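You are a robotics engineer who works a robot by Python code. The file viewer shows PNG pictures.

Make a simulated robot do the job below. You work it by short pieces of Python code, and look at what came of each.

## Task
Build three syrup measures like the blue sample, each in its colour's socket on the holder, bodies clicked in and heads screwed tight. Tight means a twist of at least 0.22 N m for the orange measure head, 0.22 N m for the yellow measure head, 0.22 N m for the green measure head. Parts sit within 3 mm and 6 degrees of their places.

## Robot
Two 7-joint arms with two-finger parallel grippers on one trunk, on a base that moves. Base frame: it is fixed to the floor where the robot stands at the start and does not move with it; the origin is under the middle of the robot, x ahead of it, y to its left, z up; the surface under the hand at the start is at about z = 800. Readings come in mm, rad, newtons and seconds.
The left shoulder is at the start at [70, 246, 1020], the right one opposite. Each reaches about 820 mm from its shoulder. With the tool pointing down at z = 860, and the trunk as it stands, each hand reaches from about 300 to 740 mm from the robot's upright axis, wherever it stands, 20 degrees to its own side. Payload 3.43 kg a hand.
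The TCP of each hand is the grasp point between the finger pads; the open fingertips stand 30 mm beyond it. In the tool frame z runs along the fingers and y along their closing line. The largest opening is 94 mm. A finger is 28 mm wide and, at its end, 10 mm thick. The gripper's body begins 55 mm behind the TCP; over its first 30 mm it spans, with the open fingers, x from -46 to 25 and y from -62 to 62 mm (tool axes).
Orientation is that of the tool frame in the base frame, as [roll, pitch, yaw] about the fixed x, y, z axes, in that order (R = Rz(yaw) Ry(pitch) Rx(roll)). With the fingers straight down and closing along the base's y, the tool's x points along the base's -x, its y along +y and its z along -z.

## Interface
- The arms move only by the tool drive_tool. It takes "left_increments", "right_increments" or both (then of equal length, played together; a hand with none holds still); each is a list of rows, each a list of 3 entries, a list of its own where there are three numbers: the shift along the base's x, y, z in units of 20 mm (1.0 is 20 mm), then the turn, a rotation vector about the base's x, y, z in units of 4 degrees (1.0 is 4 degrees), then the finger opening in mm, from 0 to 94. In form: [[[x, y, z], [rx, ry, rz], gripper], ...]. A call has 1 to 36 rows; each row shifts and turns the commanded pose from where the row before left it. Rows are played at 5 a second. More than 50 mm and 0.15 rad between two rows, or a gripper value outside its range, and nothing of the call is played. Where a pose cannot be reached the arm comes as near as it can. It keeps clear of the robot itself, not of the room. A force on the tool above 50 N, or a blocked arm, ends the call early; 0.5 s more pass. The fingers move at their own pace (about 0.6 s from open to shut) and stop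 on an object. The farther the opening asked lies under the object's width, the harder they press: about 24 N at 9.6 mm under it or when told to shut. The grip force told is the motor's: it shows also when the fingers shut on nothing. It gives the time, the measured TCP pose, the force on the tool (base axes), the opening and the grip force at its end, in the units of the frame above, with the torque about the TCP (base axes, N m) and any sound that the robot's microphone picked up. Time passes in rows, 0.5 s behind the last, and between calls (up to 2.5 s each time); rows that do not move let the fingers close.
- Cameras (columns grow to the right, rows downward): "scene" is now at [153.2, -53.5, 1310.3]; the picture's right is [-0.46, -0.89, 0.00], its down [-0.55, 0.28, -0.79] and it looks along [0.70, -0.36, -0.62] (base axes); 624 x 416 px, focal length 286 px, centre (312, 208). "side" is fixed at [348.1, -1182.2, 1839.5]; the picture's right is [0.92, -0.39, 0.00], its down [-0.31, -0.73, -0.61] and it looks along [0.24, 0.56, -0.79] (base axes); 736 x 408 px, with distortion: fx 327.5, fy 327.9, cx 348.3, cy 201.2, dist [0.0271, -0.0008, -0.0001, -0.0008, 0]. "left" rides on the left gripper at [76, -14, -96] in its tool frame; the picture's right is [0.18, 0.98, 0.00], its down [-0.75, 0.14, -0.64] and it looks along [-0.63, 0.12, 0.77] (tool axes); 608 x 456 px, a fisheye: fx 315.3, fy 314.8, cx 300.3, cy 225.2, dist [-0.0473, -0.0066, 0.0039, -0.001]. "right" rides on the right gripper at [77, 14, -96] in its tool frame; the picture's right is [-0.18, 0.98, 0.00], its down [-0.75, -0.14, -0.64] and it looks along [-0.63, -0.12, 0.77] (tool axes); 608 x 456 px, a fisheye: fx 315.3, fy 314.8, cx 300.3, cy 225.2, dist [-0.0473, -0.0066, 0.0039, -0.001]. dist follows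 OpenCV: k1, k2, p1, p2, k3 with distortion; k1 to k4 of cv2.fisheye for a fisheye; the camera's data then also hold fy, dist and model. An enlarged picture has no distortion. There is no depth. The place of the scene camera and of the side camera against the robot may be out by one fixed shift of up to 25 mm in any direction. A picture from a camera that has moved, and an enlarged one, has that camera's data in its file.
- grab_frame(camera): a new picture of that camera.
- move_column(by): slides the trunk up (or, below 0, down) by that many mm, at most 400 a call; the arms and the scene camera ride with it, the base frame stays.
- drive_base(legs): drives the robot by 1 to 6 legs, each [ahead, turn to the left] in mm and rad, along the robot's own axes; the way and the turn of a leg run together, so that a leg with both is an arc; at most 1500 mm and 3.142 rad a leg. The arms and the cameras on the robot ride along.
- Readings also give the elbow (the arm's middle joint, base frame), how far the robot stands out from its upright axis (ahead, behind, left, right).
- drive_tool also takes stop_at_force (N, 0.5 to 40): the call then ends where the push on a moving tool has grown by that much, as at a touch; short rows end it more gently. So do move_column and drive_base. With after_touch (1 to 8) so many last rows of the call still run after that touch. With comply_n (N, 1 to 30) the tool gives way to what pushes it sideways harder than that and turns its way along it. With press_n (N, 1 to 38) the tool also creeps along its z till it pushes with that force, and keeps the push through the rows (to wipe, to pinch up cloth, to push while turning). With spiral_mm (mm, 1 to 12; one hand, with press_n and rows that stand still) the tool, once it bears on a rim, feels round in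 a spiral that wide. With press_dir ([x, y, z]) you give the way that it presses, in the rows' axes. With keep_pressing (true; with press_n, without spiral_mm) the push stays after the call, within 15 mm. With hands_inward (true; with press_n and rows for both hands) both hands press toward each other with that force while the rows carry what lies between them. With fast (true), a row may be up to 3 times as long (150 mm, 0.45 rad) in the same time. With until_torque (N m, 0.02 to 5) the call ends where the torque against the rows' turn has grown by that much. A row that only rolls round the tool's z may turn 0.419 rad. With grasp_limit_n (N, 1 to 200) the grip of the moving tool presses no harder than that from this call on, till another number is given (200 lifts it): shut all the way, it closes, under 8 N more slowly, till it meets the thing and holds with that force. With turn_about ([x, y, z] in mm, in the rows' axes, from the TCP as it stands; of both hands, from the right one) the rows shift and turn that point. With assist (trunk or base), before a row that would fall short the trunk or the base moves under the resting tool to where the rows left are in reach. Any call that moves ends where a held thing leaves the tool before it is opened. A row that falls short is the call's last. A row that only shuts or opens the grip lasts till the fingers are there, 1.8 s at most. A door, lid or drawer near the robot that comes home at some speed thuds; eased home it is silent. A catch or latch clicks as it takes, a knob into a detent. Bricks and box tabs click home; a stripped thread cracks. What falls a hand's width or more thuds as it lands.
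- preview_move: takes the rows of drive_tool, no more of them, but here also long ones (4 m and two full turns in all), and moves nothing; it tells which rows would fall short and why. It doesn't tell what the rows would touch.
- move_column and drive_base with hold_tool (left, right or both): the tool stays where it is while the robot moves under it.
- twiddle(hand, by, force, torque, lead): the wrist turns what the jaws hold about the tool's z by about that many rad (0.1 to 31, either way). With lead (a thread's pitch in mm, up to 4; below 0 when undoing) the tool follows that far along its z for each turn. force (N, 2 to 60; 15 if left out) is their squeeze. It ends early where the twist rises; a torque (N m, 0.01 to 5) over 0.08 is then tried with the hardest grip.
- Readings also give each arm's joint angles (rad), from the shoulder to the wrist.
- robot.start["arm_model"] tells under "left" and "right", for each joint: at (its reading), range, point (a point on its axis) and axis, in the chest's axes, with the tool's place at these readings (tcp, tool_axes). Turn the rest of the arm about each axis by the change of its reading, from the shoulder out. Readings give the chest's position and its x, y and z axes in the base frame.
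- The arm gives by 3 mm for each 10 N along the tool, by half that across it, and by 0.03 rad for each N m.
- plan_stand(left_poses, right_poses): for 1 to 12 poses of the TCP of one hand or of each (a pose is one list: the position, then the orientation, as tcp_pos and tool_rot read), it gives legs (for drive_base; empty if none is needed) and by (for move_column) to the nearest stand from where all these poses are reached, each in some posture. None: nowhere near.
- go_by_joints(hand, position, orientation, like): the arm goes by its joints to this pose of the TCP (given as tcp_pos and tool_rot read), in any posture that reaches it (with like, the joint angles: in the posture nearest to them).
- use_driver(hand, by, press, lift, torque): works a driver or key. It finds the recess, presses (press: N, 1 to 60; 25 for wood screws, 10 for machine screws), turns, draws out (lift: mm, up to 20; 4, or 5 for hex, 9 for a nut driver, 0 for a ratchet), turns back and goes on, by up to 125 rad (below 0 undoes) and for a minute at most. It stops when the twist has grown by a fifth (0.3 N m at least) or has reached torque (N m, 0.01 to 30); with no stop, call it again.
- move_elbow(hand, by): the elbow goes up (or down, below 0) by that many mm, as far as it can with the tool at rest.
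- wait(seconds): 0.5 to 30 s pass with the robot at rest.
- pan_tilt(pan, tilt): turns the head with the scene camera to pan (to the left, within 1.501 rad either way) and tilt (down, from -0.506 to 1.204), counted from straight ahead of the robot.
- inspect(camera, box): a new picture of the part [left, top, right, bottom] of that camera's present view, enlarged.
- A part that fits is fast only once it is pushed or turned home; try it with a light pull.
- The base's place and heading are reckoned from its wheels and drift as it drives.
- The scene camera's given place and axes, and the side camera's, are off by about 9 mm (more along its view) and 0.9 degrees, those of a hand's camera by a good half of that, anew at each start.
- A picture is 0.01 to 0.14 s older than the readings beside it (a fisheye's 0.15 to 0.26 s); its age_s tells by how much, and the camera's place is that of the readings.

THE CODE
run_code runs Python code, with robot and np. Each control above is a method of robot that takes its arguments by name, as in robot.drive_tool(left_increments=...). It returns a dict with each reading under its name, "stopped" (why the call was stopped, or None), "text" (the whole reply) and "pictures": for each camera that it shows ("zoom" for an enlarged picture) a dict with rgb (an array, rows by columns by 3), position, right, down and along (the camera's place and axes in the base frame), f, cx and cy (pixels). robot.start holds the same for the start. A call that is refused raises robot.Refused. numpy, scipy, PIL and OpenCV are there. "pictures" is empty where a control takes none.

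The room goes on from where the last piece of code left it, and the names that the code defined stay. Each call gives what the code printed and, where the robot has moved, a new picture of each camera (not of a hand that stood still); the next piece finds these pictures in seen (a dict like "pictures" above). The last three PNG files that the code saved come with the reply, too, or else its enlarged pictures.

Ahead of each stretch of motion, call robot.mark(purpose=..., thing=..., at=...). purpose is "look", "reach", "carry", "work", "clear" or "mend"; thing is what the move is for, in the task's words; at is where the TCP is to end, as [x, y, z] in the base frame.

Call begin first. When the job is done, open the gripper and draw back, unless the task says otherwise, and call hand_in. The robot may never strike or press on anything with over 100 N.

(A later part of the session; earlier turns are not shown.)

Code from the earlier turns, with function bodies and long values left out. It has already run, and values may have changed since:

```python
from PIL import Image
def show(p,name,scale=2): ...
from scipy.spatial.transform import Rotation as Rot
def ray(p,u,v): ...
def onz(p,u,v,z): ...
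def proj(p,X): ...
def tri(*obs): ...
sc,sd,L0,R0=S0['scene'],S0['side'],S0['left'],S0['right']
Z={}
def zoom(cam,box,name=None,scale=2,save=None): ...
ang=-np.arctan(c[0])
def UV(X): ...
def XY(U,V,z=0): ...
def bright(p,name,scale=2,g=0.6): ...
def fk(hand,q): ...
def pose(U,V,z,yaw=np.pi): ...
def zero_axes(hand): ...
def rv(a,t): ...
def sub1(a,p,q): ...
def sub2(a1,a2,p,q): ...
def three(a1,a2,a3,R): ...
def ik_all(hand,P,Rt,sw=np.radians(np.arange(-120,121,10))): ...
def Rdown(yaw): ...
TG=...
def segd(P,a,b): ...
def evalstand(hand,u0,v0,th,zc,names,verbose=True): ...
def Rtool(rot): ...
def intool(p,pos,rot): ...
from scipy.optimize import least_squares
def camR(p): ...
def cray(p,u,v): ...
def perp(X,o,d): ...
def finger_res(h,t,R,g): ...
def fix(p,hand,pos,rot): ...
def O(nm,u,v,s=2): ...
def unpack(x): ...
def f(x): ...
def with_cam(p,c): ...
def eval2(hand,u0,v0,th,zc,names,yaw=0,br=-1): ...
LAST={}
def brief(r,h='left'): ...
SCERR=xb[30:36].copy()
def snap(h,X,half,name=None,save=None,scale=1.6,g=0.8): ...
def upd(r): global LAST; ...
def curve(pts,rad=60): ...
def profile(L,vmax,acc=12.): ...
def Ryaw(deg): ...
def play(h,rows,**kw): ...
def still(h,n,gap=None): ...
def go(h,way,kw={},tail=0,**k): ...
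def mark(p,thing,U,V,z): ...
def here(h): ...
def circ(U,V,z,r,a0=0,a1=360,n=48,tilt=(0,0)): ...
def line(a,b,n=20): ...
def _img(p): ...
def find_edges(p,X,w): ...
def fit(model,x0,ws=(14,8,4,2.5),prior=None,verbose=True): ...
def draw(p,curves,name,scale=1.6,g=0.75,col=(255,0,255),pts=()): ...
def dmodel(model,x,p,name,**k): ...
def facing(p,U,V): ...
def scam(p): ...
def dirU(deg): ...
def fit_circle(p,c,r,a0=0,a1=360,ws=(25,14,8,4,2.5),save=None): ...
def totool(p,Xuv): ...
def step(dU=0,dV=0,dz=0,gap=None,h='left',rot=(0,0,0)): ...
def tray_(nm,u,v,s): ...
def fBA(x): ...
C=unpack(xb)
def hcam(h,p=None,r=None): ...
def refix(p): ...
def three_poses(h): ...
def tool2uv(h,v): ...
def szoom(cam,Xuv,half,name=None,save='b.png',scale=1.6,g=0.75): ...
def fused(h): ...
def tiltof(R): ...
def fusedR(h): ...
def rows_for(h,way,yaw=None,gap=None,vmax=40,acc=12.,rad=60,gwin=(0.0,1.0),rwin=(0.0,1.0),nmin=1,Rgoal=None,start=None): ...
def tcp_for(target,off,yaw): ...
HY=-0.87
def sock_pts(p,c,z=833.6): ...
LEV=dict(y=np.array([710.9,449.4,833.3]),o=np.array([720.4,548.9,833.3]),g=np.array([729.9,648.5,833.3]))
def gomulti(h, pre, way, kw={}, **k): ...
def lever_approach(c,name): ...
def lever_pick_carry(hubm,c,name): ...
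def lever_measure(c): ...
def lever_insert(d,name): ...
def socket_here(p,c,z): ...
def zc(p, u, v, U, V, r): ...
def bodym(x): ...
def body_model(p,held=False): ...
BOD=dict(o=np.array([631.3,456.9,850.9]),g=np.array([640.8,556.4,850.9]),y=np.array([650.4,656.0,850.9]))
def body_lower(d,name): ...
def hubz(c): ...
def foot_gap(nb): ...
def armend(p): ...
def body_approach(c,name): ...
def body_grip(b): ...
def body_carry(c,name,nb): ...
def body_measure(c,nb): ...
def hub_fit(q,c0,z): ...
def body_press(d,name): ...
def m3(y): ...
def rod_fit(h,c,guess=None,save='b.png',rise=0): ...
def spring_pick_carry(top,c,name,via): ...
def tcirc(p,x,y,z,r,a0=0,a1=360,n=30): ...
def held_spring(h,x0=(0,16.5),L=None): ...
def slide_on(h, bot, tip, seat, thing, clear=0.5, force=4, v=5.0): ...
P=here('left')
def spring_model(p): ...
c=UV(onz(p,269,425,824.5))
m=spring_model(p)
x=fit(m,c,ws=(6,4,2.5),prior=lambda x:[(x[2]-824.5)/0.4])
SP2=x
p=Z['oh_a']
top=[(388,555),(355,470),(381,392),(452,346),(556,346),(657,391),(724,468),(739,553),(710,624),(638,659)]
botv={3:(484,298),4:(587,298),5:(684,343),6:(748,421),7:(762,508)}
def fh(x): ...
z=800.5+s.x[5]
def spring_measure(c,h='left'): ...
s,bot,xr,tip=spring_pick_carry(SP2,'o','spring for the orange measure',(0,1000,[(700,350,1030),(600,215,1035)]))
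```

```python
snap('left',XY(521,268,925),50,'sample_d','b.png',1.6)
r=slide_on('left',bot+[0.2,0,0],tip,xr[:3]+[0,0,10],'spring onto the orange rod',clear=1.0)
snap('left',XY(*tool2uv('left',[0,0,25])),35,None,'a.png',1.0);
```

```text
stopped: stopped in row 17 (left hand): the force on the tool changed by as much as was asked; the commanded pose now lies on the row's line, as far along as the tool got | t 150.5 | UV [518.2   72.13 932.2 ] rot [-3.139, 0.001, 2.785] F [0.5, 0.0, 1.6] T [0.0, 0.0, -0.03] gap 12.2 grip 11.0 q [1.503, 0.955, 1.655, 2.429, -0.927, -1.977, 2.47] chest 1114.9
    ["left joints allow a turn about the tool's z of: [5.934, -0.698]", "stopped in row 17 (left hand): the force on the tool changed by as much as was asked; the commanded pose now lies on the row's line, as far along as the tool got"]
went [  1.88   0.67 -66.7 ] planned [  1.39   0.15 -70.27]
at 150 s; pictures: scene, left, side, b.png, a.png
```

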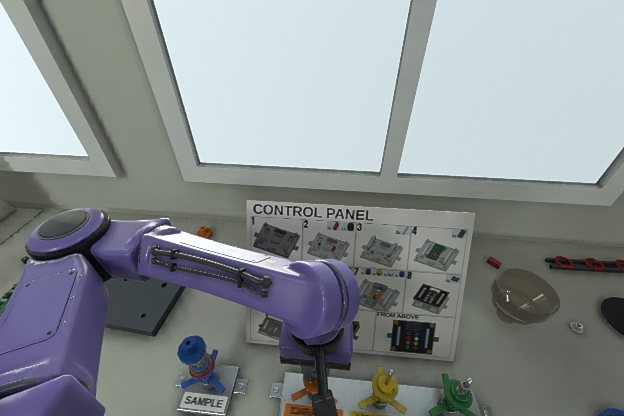

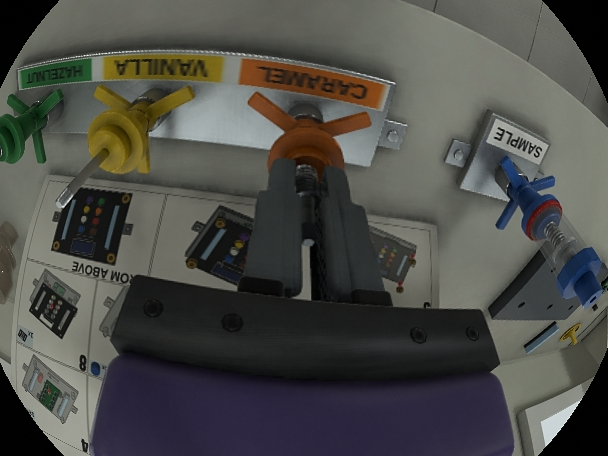

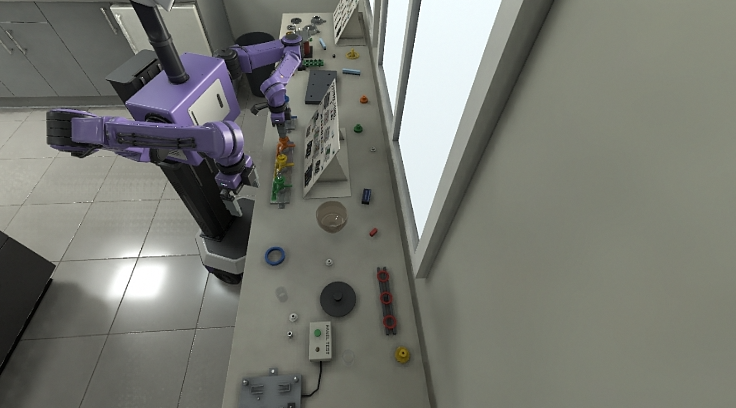

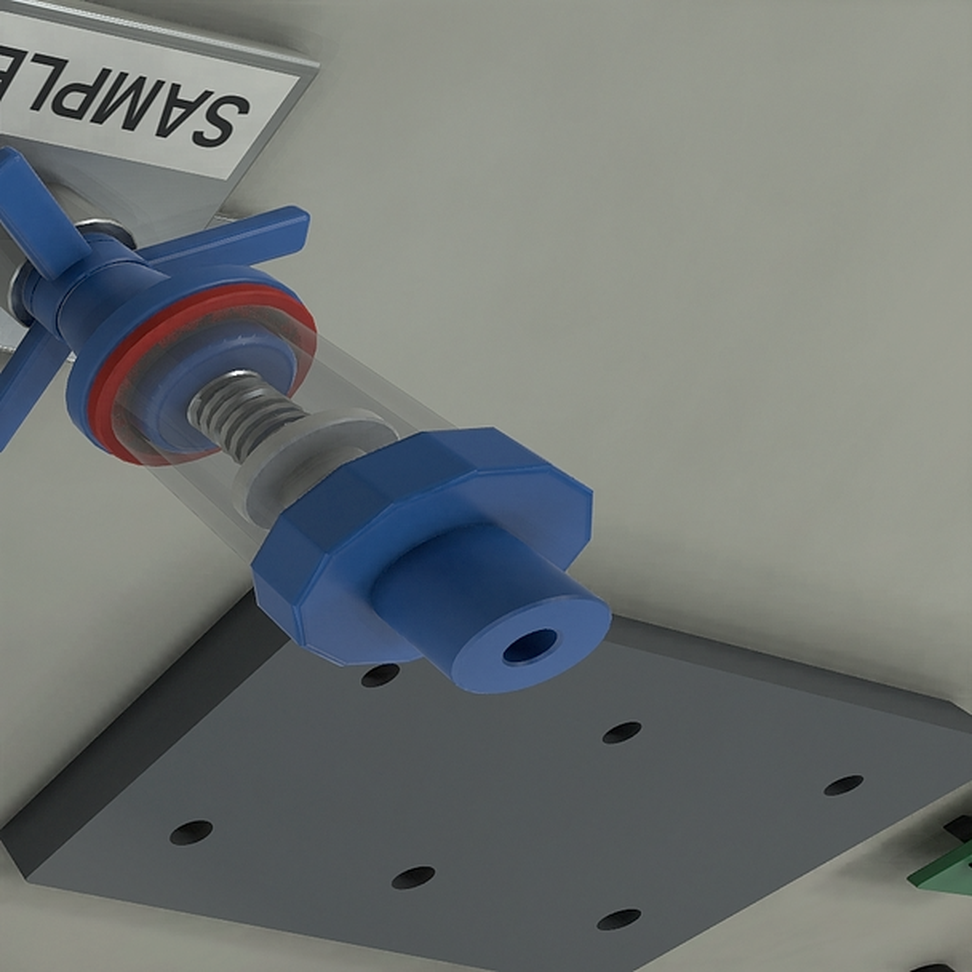

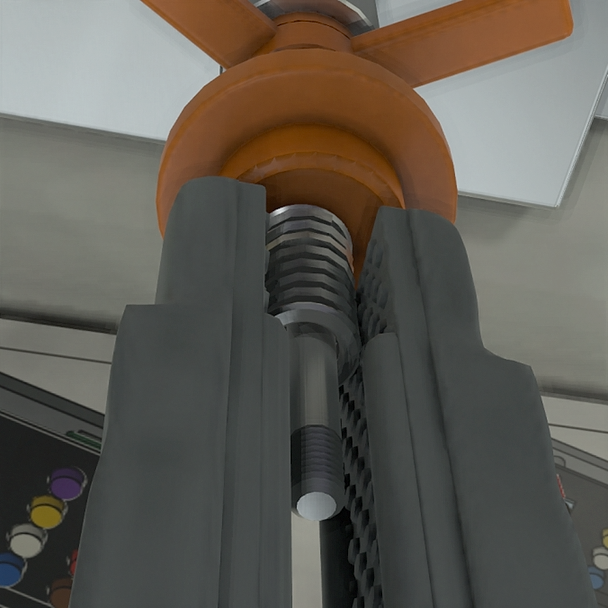

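```python
rN=hcam('right',robot.grab_frame(camera='right')['pictures']['right']); bright(rN,'a.png',2,0.8)
print([UV(onz(rN,u,v,800)) for u,v in [(130,120),(200,58),(300,0),(50,210)]])
p=Z['R1_p2']; print('p2',UV(onz(p,544/1.6,548/1.6,814)),'t1 top',UV(onz(p,626/1.6,388/1.6,855)),'t1 bottom',UV(onz(p,662/1.6,285/1.6,800)))
p=Z['R1_rings']
for u,v in [(719,367),(481,464),(261,553)]: print('ring',UV(onz(p,u/1.6,v/1.6,814)))
print('yh edge',UV(onz(p,60/1.6,615/1.6,800)))
TG.update(so=(518,72,915),soH=(518,72,990),sy=(517,-43,915),syH=(517,-43,1030),sg=(515,-158,915),sgH=(515,-158,1030),p1=(690,-481,836),p2=(575,-660,836),t1=(542,-598,860),t1H=(542,-598,950),sp1=(568,-705,840),t2=(741,-794,860),yh=(897,-785,835),yhH=(897,-785,900),r1=(873,-552,842),r3=(871,-700,842))
for st_ in [(125,-400,45,1100),(125,-430,50,1100),(125,-430,40,1100),(125,-470,55,1100)]:
    print(st_); eval2('right',*st_,['so','soH','sy','syH','sg','p1','p2','t1','t1H','sp1','t2','yh','yhH','r1','r3'],yaw=90,br=1)
```

```text
[array([ 397.3 , -705.12,  800.  ]), array([ 396.11, -546.39,  800.  ]), array([ 403.4 , -385.94,  800.  ]), array([  388.43, -1054.88,   800.  ])]
p2 [ 579.42 -663.13  814.  ] t1 top [ 541.65 -594.57  855.  ] t1 bottom [ 542.91 -596.93  800.  ]
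ring [ 876.08 -550.63  814.  ]
ring [ 877.1 -625.9  814. ]
ring [ 877.86 -700.85  814.  ]
yh edge [ 885.6  -780.88  800.  ]
(125, -400, 45, 1100)
   so [30, 90] [ 1.82 -0.37  0.63  0.48  2.11  1.66  2.48] 218 620
   soH None 625
   sy [0, 90] [ 2.41 -0.31  0.33  1.43  2.85  1.08  2.51] 219 510
   syH [0, 90] [ 2.58 -0.25  0.38  1.35  2.75  1.39  2.41] 275 524
   sg [10, 90] [ 2.62 -0.02  0.4   1.94  2.66  0.84  2.7 ] 220 403
   p1 [-60, 30] [ 2.55  0.22 -0.61  2.15 -2.85  0.5   1.22] 291 352
   p2 [-90, -10] [ 2.84  0.41 -1.25  2.44 -2.58  0.33  0.37] 480 274
   t1 None 213
   t1H None 211
   sp1 [-90, -10] [ 2.9   0.46 -1.42  2.37 -2.69  0.38  0.3 ] 516 293
   t2 [-90, -30] [ 2.43  0.68 -1.3   1.6  -2.69  1.    0.24] 448 479
   yh [-90, 50] [ 2.15  1.17 -0.54  0.63  2.76  1.37  0.74] 482 612
   yhH [-90, 50] [ 2.4   1.08 -0.77  0.69  2.72  1.46  0.71] 488 607
   r1 [-90, 70] [ 2.42  0.77 -0.47  1.32  2.65  0.99  1.39] 369 530
   r3 [-90, 90] [ 2.46  0.9  -0.77  1.16  2.85  1.07  0.96] 459 555
(125, -430, 50, 1100)
   so None 627
   soH None 632
   sy [0, 90] [ 2.37 -0.28  0.27  1.4   2.84  1.1   2.53] 219 517
   syH [0, 90] [ 2.55 -0.22  0.32  1.32  2.74  1.41  2.43] 275 530
   sg [10, 90] [ 2.61 -0.    0.35  1.92  2.66  0.85  2.73] 220 408
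   p1 [-60, 20] [ 2.58  0.24 -0.66  2.18 -2.83  0.48  1.24] 291 344
   p2 [-90, -10] [ 2.87  0.41 -1.33  2.48 -2.51  0.3   0.33] 481 261
   t1 None 200
   t1H None 198
   sp1 [-90, -10] [ 2.94  0.46 -1.51  2.42 -2.63  0.35  0.27] 517 279
   t2 [-90, -20] [ 2.67  0.73 -1.39  1.67 -2.86  0.89  0.39] 486 465
   yh [-90, 90] [ 2.44  1.17 -0.83  0.79  2.79  1.27  0.78] 490 599
   yhH [-90, 20] [ 2.63  1.07 -1.    0.84  2.75  1.37  0.75] 496 594
   r1 [-90, 90] [ 2.51  0.8  -0.57  1.38  2.65  0.95  1.43] 371 519
   r3 [-90, 20] [ 2.73  0.98 -0.88  1.24  2.64  1.03  1.1 ] 481 543
(125, -430, 40, 1100)
   so None 671
   soH None 675
   sy [10, 90] [ 2.22 -0.35  0.46  1.12  2.59  1.26  2.56] 219 560
   syH [0, 90] [ 2.41 -0.38  0.4   1.03  2.68  1.56  2.36] 275 573
   sg [10, 90] [ 2.51 -0.14  0.48  1.72  2.65  0.94  2.66] 220 452
   p1 [-40, 70] [ 2.61  0.41 -0.31  2.07  2.62  0.54  2.  ] 291 373
   p2 [-90, -10] [ 2.75  0.3  -0.98  2.47 -2.53  0.31  0.52] 485 264
   t1 None 213
   t1H None 210
   sp1 [-90, -10] [ 2.8   0.36 -1.15  2.43 -2.62  0.34  0.42] 525 275
   t2 [-90, 10] [ 2.96  0.77 -1.07  1.67  2.66  0.83  1.04] 583 463
   yh [-90, 90] [ 2.09  1.   -0.45  0.74  2.78  1.3   0.85] 510 603
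   yhH [-90, 70] [ 2.29  0.93 -0.61  0.79  2.74  1.4   0.81] 517 599
   r1 [-90, 90] [ 2.27  0.65 -0.27  1.25  2.64  1.03  1.46] 375 541
   r3 [-90, 60] [ 2.32  0.78 -0.58  1.17  2.86  1.06  1.05] 477 553
(125, -470, 55, 1100)
   so None 644
   soH None 649
   sy [0, 90] [ 2.31 -0.24  0.22  1.3   2.83  1.15  2.54] 219 533
   syH [0, 90] [ 2.48 -0.21  0.25  1.22  2.72  1.46  2.44] 275 546
   sg [10, 20] [2.57 0.01 0.31 1.86 2.65 0.88 2.74] 220 423
   p1 [-70, 20] [ 2.59  0.25 -0.68  2.19 -2.81  0.47  1.3 ] 291 340
   p2 None 245
   t1 None 188
   t1H None 185
   sp1 [-90, -10] [ 2.97  0.44 -1.56  2.48 -2.55  0.32  0.25] 521 261
   t2 [-90, -20] [ 2.73  0.71 -1.47  1.75 -2.83  0.85  0.4 ] 493 447
   yh [-90, 10] [ 2.68  1.15 -1.07  0.94  2.82  1.18  0.84] 503 583
   yhH [-90, 10] [ 2.8   1.03 -1.18  0.98  2.78  1.29  0.8 ] 510 578
   r1 [-90, 90] [ 2.59  0.81 -0.65  1.43  2.65  0.92  1.48] 375 511
   r3 [-90, 10] [ 2.85  0.97 -1.02  1.32  2.65  0.99  1.16] 489 529
at 150 s; pictures: a.png
```

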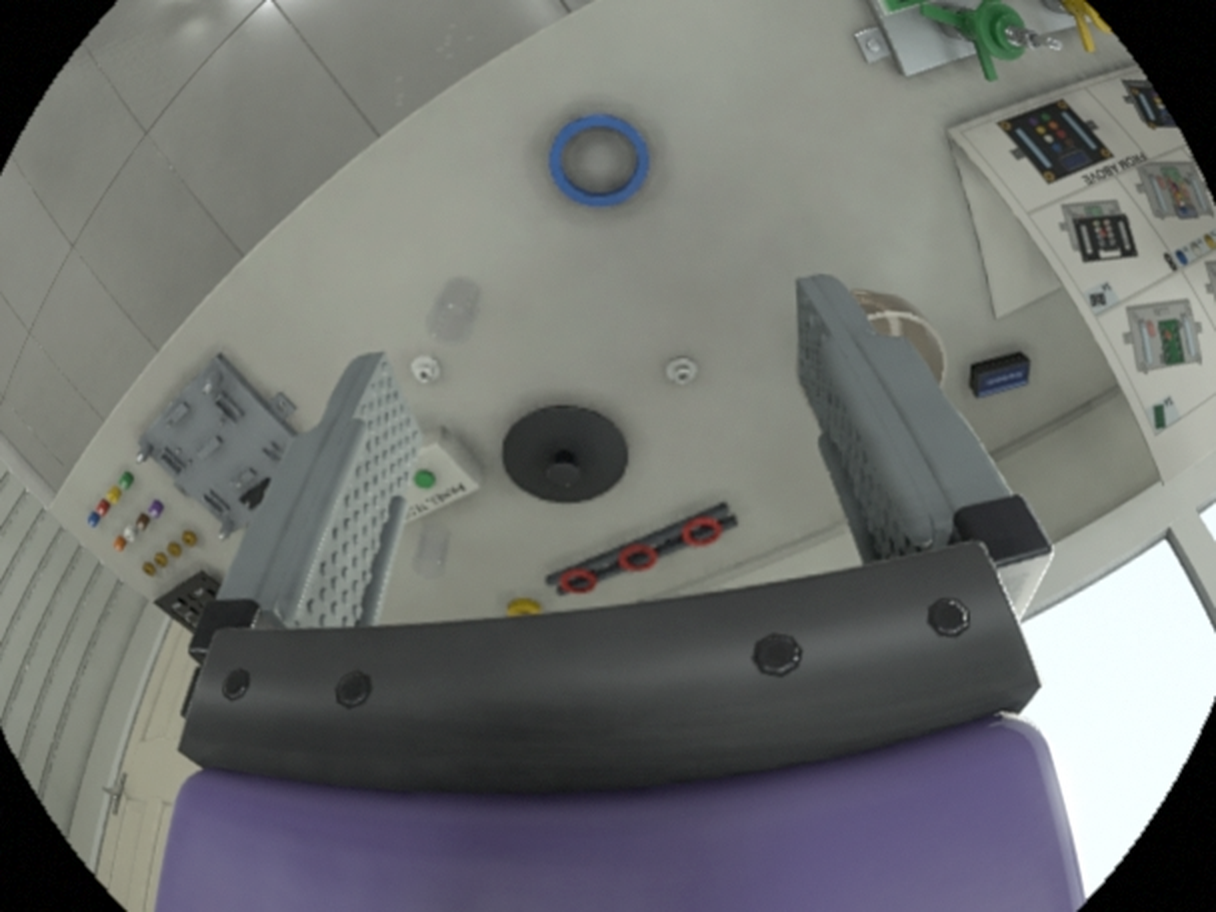

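```python
eval2('right',130,-400,55,1080,['so','soH','sy','syH','sg','p1','p2','sp1','t2','yh','yhH','r1','r3'],yaw=90,br=1)
mark('clear','spring on the orange rod',*(here('left')+[0,0,110]))
P=here('left')
gomulti('left',still('left',1,28),[P+[0,0,110]],gap=60,vmax=35,gwin=(0.4,1))
print(UV(LAST['left_elbow']))
mark('reach','red rings on the right',877,-551,845)
r=upd(robot.drive_base(legs=[[0,1.84]])); print(r['stopped'],r['robot x, y, heading'])
r=upd(robot.pan_tilt(pan=-0.6,tilt=0.85))
```

```text
so [0, 90] [ 2.19 -0.29  0.2   1.01  2.76  1.36  2.5 ] 218 575
   soH [-10, 90] [ 2.28 -0.27  0.23  0.94  2.68  1.56  2.43] 254 583
   sy [10, 90] [ 2.51 -0.04  0.35  1.66  2.64  1.03  2.71] 219 465
   syH [0, 90] [ 2.73 -0.12  0.27  1.57  2.76  1.35  2.44] 275 485
   sg [-20, 20] [2.79 0.09 0.25 2.13 2.66 0.82 2.73] 220 357
   p1 [-90, -10] [ 2.71  0.28 -0.9   2.26 -2.85  0.5   1.1 ] 291 323
   p2 [-90, -20] [ 2.81  0.42 -1.6   2.44 -2.39  0.52 -0.04] 440 274
   sp1 [-90, -20] [ 2.88  0.49 -1.76  2.34 -2.49  0.57 -0.09] 465 300
   t2 [-90, -30] [ 2.67  0.81 -1.64  1.58 -2.74  1.06  0.15] 422 483
   yh [-90, 0] [ 2.83  1.28 -1.25  0.68  2.75  1.37  0.66] 457 608
   yhH [-90, 0] [ 2.93  1.16 -1.34  0.71  2.71  1.49  0.62] 462 605
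   r1 [-90, 20] [ 2.77  0.84 -0.86  1.44  2.65  0.96  1.33] 363 508
   r3 [-90, 0] [ 2.84  0.97 -1.21  1.22  2.85  1.08  0.87] 440 546
stopped: None | t 152.6 | UV [ 519.72   71.72 1039.9 ] rot [3.136, 0.003, 2.783] F [-0.2, -0.8, 0.8] T [0.01, -0.05, 0.01] gap 59.7 grip 0.1 q [1.831, 0.927, 1.73, 2.346, -0.466, -2.135, 2.543] chest 1115.3
    ["left joints allow a turn about the tool's z of: [6.109, -1.222]"]
[ 571.91  397.71 1172.6 ]
None [175.9, 2.9, 1.164]
at 159 s; pictures: scene, right, left, side
```

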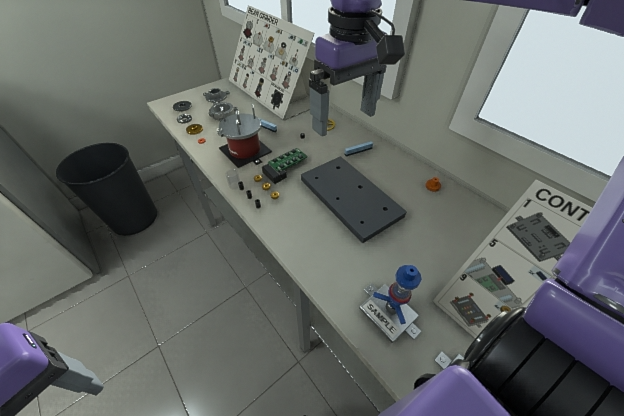

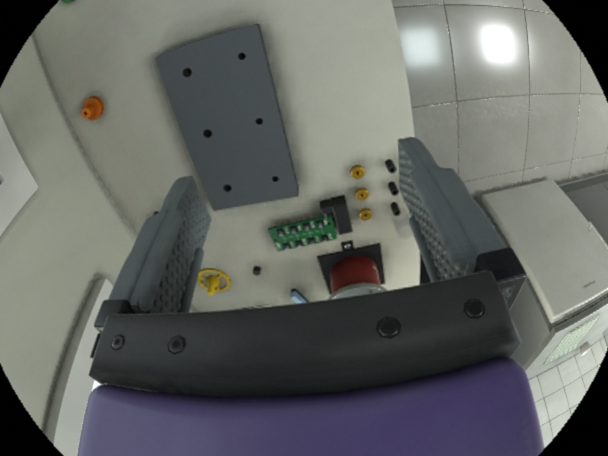

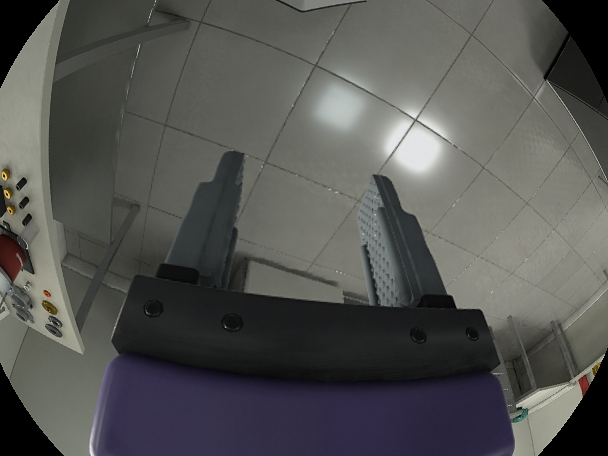

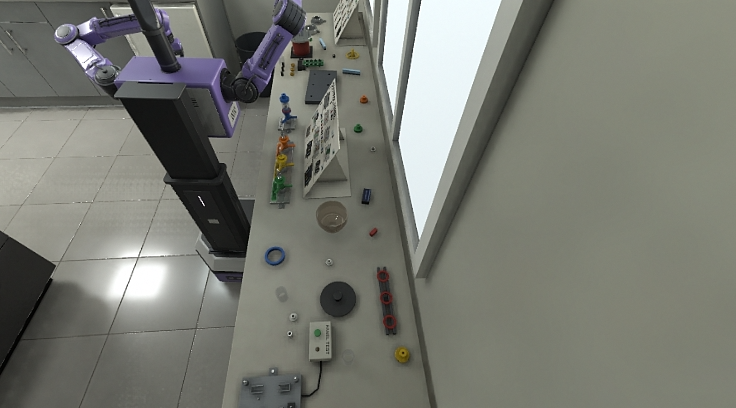

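```python
rN=hcam('right',seen['right']); lN=hcam('left',seen['left'])
old=np.array([LEV['y'][:2],LEV['o'][:2],LEV['g'][:2],BOD['o'][:2],BOD['g'][:2],BOD['y'][:2]])
new=np.array([UV(onz(rN,u,v,820))[:2] for u,v in [(187.5,72.5),(208,133.5),(227.5,188.5),(242,56.5),(259.5,121.5),(275.5,179.5)]])
def rigid(a,b):
    ca,cb=a.mean(0),b.mean(0); H=(a-ca).T@(b-cb); th=np.arctan2(H[0,1]-H[1,0],H[0,0]+H[1,1]); R=np.array([[np.cos(th),-np.sin(th)],[np.sin(th),np.cos(th)]]); return np.degrees(th),R,cb-R@ca
th,R2,t2=rigid(new,old); print(th,t2,(new@R2.T+t2-old))
x,y,hd=LAST['robot x, y, heading']; ax=UV([x,y,0])[:2]; print('odo',ax,np.degrees(hd-ang),'true',R2@ax+t2,np.degrees(hd-ang)+th)
print('edge',[R2@UV(onz(rN,u,v,800))[:2]+t2 for u,v in [(392,2),(406,70),(413,130),(420,270)]])
print('leg foot',[R2@UV(onz(lN,u,v,0))[:2]+t2 for u,v in [(187,27),(137,208)]])
p=snap('right',onz(rN,403,225,830),70,'t3_r','a.png',1.4)
```

```text
-1.6558587865189613 [-3.28  7.29] [[ 0.1  -0.57]
 [-0.28 -0.31]
 [ 0.63  0.73]
 [ 0.04 -0.45]
 [-0.14 -0.12]
 [-0.35  0.72]]
odo [164.7   61.84] 86.21359833147847 true [163.14  64.35] 84.5577395449595
edge [array([414.04, 429.63]), array([415.65, 536.5 ]), array([419.01, 636.91]), array([421.5, 979.3])]
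leg foot [array([453.97, 513.52]), array([ 484.72, 1427.16])]
at 159 s; pictures: a.png
```

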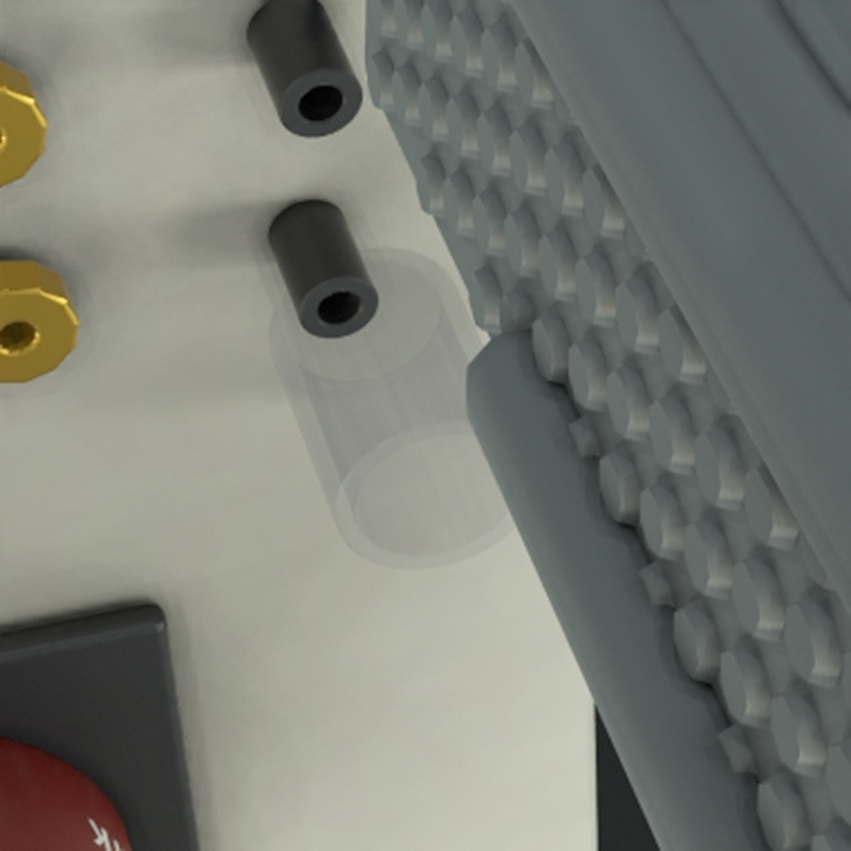

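```python
p=Z['t3_r']; T3=R2@UV(onz(p,372/1.4,315/1.4,800))[:2]+t2; print('t3',T3,R2@UV(onz(p,435/1.4,497/1.4,854))[:2]+t2, 'spacer',R2@UV(onz(p,338/1.4,305/1.4,822))[:2]+t2)
mark('reach','red rings on the right',877,-551,845)
r=upd(robot.drive_base(legs=[[-460,0.042],[0,-0.56]])); print(r['stopped'],r['robot x, y, heading']); print(r['text'][-300:])
brief(r,'right')
```

```text
t3 [457.93 801.31] [460.91 797.99] spacer [467.84 778.05]
stopped in leg 1: the robot was blocked (the scanner: something stands in the base's way); the commanded pose is now the measured one [30.7, -359.5, 1.191]
position: [28.6, -359.4, 1116.7]
chest axes: [[0.3692, 0.9293, -0.0001], [-0.9293, 0.3692, 0.0], [0.0001, 0.0001, 1.0]]
head pan, tilt: [-0.602, 0.85]
stops so far: 1
stopped in leg 1: the robot was blocked (the scanner: something stands in the base's way); the commanded pose is now the measured one
stopped: stopped in leg 1: the robot was blocked (the scanner: something stands in the base's way); the commanded pose is now the measured one | t 166.2 | UV [ 520.46  125.6  1147.1 ] rot [-3.142, -0.001, -1.949] F [0.3, -0.6, -0.4] T [-0.04, -0.03, 0.01] gap 94.1 grip 0.1 q [2.96, 0.702, 0.286, 1.655, 1.843, 1.833, 2.836] chest 1116.7
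at 166 s; pictures: scene, right, left, side
```

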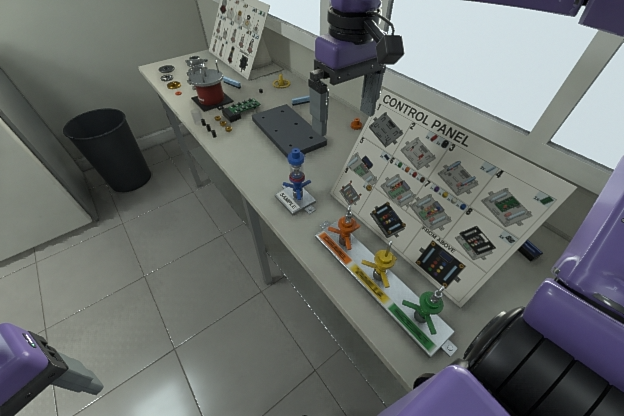

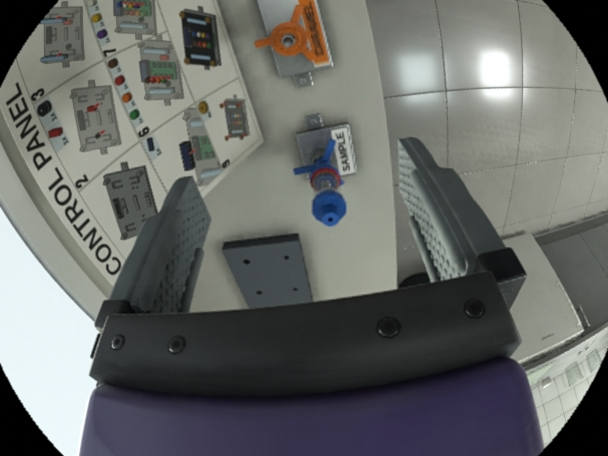

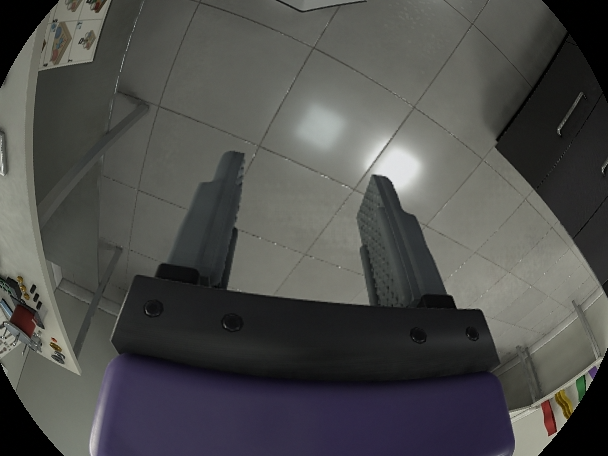

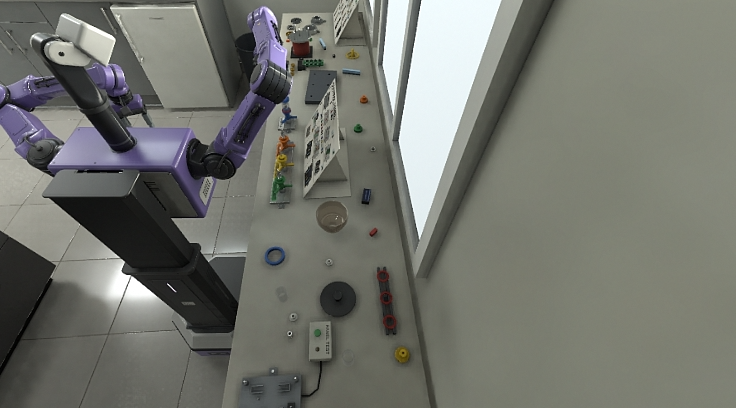

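```python
print(LAST['text'])
rN=hcam('right',seen['right'])
old=np.array([LEV['y'][:2],LEV['o'][:2],BOD['o'][:2],BOD['g'][:2],[518,71.8],[521.2,267.5]])
new=np.array([UV(onz(rN,u,v,z))[:2] for u,v,z in [(246.5,261.5,820),(259,293,820),(287,257.5,820),(295.5,289.5,820),(289,41,939),(329.5,219,963)]])
th,R2,t2=rigid(new,old); print(th,t2,(new@R2.T+t2-old))
x,y,hd=LAST['robot x, y, heading']; ax=UV([x,y,0])[:2]; print('odo',ax,np.degrees(hd-ang),'true',R2@ax+t2,np.degrees(hd-ang)+th)
p=zoom('side',[160,240,270,375],'side_base'); bright(p,'a.png',1.6,0.6)
```

```text
clock: 166.2
left_tcp_pos: [22.5, -7.4, 1042.6]
left_tool_rot: [3.136, 0.002, -1.602]
left_ft_force: [0.7, 0.8, -0.5]
left_torque: [0.0, 0.01, 0.01]
left_finger_gap: 59.7
left_finger_force: 0.1
left_joint angles: [1.836, 0.925, 1.726, 2.346, -0.463, -2.131, 2.543]
left_elbow: [-300.8, 51.4, 1172.4]
right_tcp_pos: [532.4, -56.6, 1147.1]
right_tool_rot: [-3.142, -0.001, -1.949]
right_ft_force: [0.3, -0.6, -0.4]
right_torque: [-0.04, -0.03, 0.01]
right_finger_gap: 94.1
right_finger_force: 0.1
right_joint angles: [2.96, 0.702, 0.286, 1.655, 1.843, 1.833, 2.836]
right_elbow: [477.4, -389.2, 1331.6]
trunk travel left (down, up): [-696.0, 144.0]
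robot x, y, heading: [30.7, -359.5, 1.191]
stands out: [518.0, 272.0, 527.0, 502.0]
chest position: [28.6, -359.4, 1116.7]
chest axes: [[0.3692, 0.9293, -0.0001], [-0.9293, 0.3692, 0.0], [0.0001, 0.0001, 1.0]]
head pan, tilt: [-0.602, 0.85]
stops so far: 1
stopped in leg 1: the robot was blocked (the scanner: something stands in the base's way); the commanded pose is now the measured one
-1.7023229171091996 [-2.21  7.08] [[-0.44 -1.28]
 [ 0.59  0.67]
 [-0.91  0.1 ]
 [-0.36  0.6 ]
 [-0.86 -0.83]
 [ 1.99  0.73]]
odo [ 149.72 -328.28] 87.87517593735787 true [ 137.69 -325.5 ] 86.17285302024867
at 166 s; pictures: a.png
```

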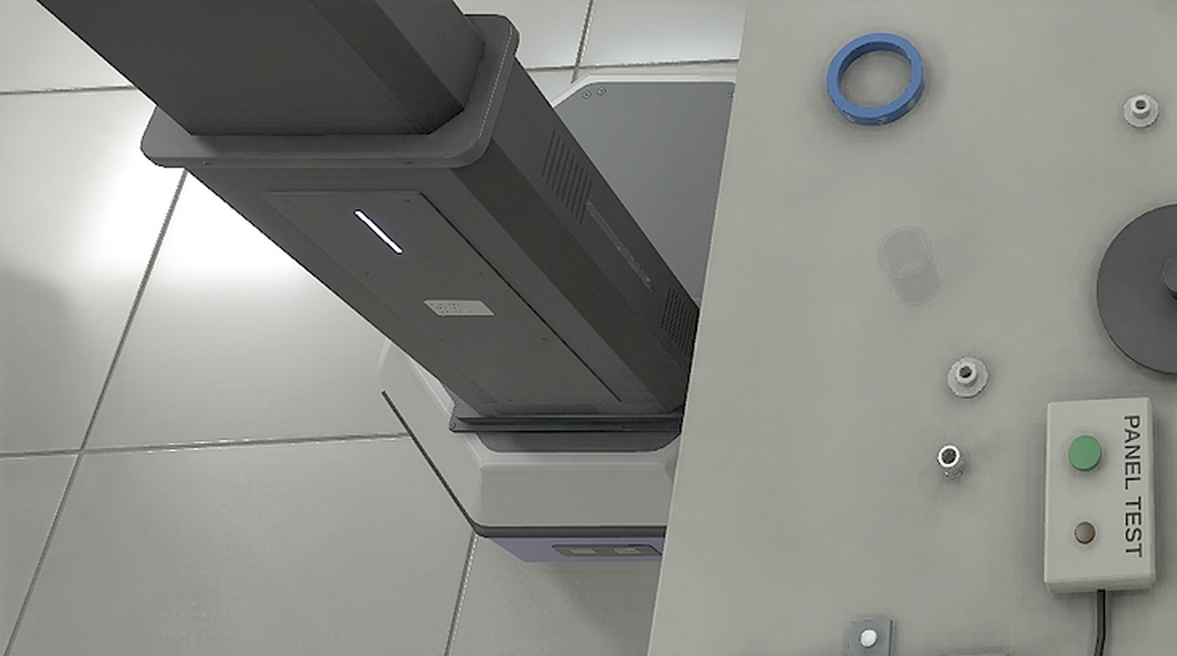

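```python
mark('mend','way round the table leg to the red rings',877,-551,845)
r=upd(robot.drive_base(legs=[[0,-0.195],[-132,0.21]])); print(r['stopped'],r['robot x, y, heading'])
x,y,hd=LAST['robot x, y, heading']; ax=UV([x,y,0])[:2]; print('odo',ax,np.degrees(hd-ang),'true',R2@ax+t2,np.degrees(hd-ang)+th)
```

```text
stopped in leg 1: the robot was blocked (the scanner: something stands in the base's way); the commanded pose is now the measured one [26.5, -360.3, 1.182]
odo [ 146.03 -330.44] 87.3595139217401 true [ 133.94 -327.56] 85.6571910046309
at 168 s; pictures: scene, right, left, side
```

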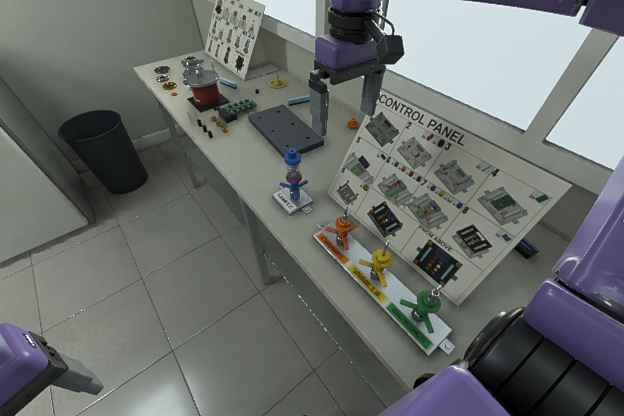

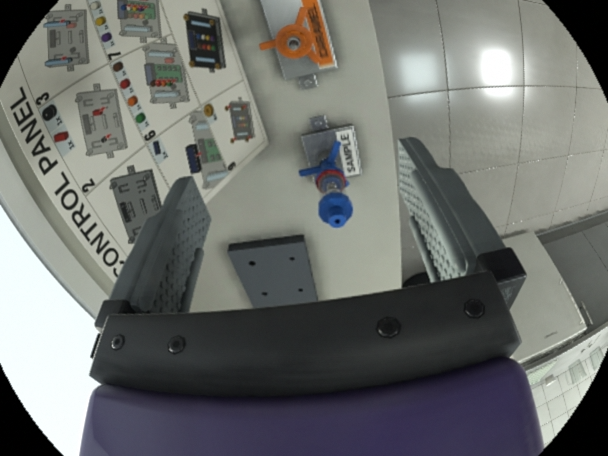

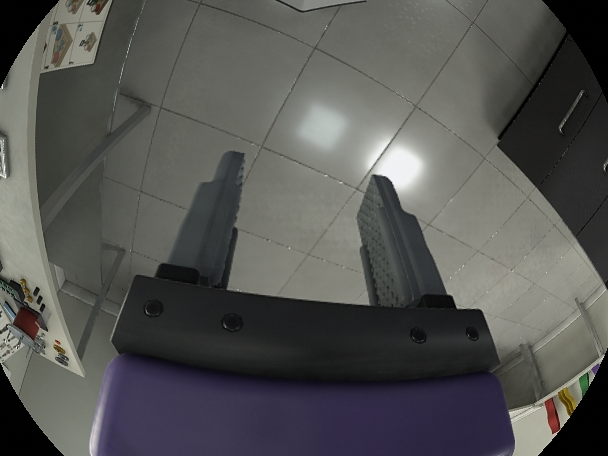

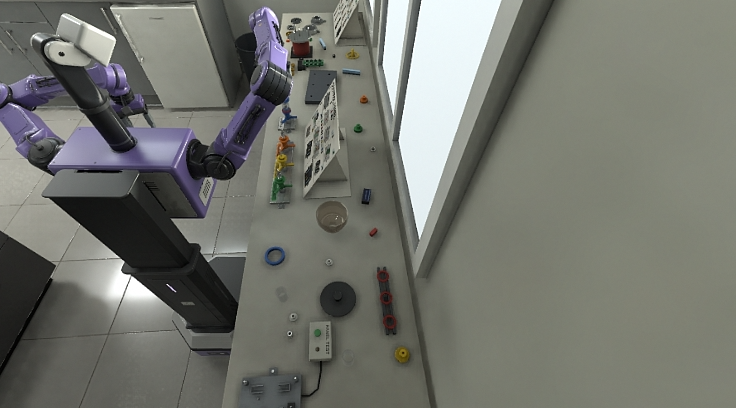

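```python
print(LAST['text'][-260:])
c0=dict(sc); c0['position']=sc['position']+SCERR[:3]; Rr=Rot.from_rotvec(SCERR[3:]).as_matrix()
for k in ('right','down','along'): c0[k]=Rr@sc[k]
q=dict(rgb=sc['rgb'][325:416,400:500]); bright(q,'a.png',10,0.6)
def atU(p,u,v,U):
    o,d=ray(p,u,v); o=UV(o); d=UV(d); return o+d*(U-o[0])/d[0]
for U in (435,445):
    print(U,[atU(c0,150+u/3,300+v/3,U+du)[1:] for u,v,du in [(920,122,32),(828,270,32),(975,115,0),(1008,112,0),(850,345,0)]])
print('edge',UV(onz(c0,462,329,800)))
p=Z['s1_legs']; c1=with_cam(p,C['s']); print('left leg foot',[UV(onz(c1,u/2,v/2,0)) for u,v in [(533,660),(554,645),(513,643),(172,253)]])
lN=hcam('left',seen['left']); p=snap('left',onz(lN,146,106,0),150,None,'b.png',1.4,0.6)
```

```text
: [[0.3801, 0.9249, -0.0001], [-0.9249, 0.3801, 0.0001], [0.0001, 0.0001, 1.0]]
head pan, tilt: [-0.602, 0.85]
stops so far: 2
stopped in leg 1: the robot was blocked (the scanner: something stands in the base's way); the commanded pose is now the measured one
435 [array([-397.42,  610.83]), array([-398.61,  298.31]), array([-398.75,  683.28]), array([-426.75,  680.18]), array([-448.1 ,  151.81])]
445 [array([-410.94,  587.62]), array([-412.17,  264.7 ]), array([-413.94,  660.01]), array([-442.98,  656.79]), array([-465.13,  108.73])]
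edge [ 404.84 -308.96  800.  ]
left leg foot [array([441.65, 493.39,   0.  ]), array([471.54, 487.79,   0.  ]), array([437.58, 524.95,   0.  ]), array([ 448.09, 1401.11,    0.  ])]
at 168 s; pictures: a.png, b.png
```

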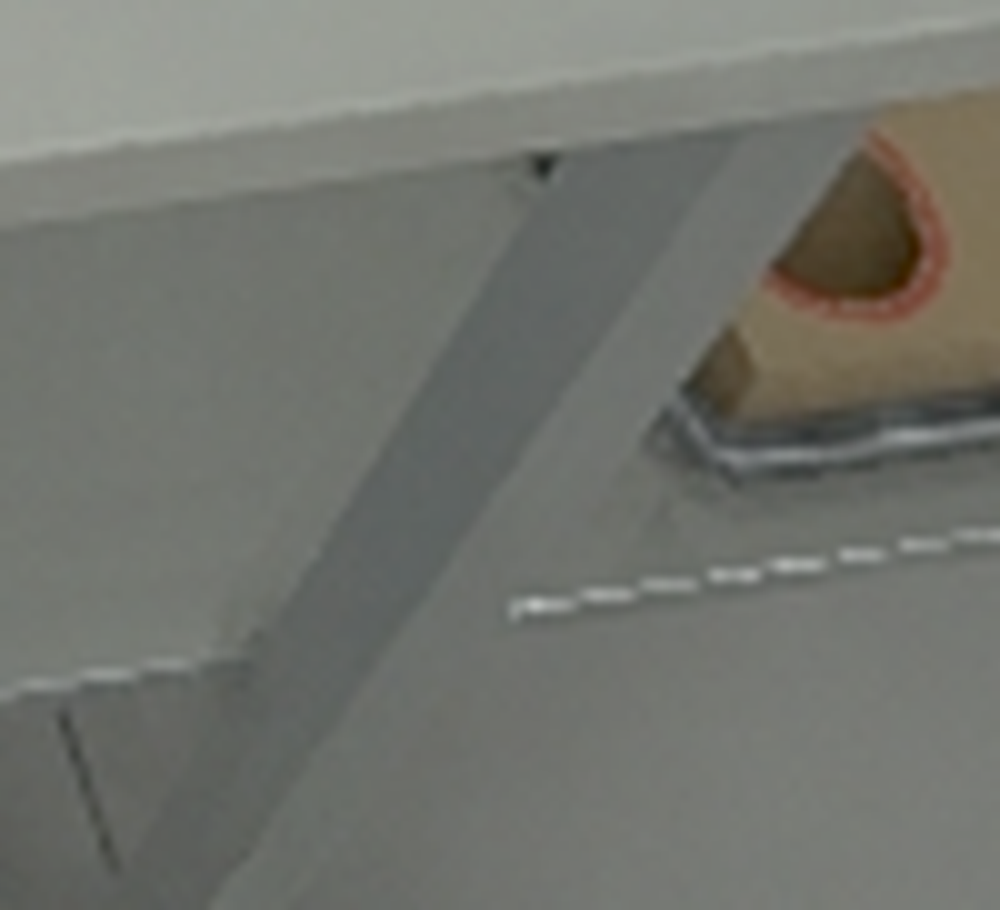

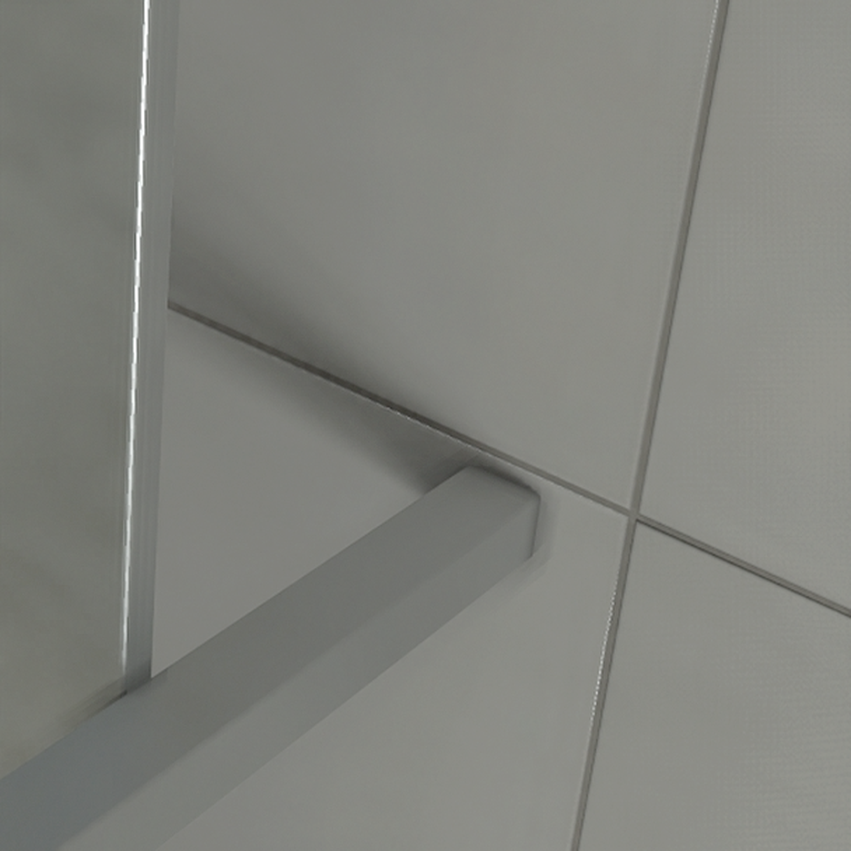

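```python
mark('mend','way round the table leg to the red rings',877,-551,845)
r=upd(robot.drive_base(legs=[[70,0],[0,-0.25],[-235,0.37]])); print(r['stopped'],r['robot x, y, heading'])
x,y,hd=LAST['robot x, y, heading']; ax=UV([x,y,0])[:2]; print('odo',ax,np.degrees(hd-ang),'true',R2@ax+t2,np.degrees(hd-ang)+th)
```

```text
None [-49.8, -506.5, 1.309]
odo [ 123.3  -493.78] 94.63607791990158 true [ 106.37 -490.15] 92.93375500279238
at 172 s; pictures: scene, right, left, side
```

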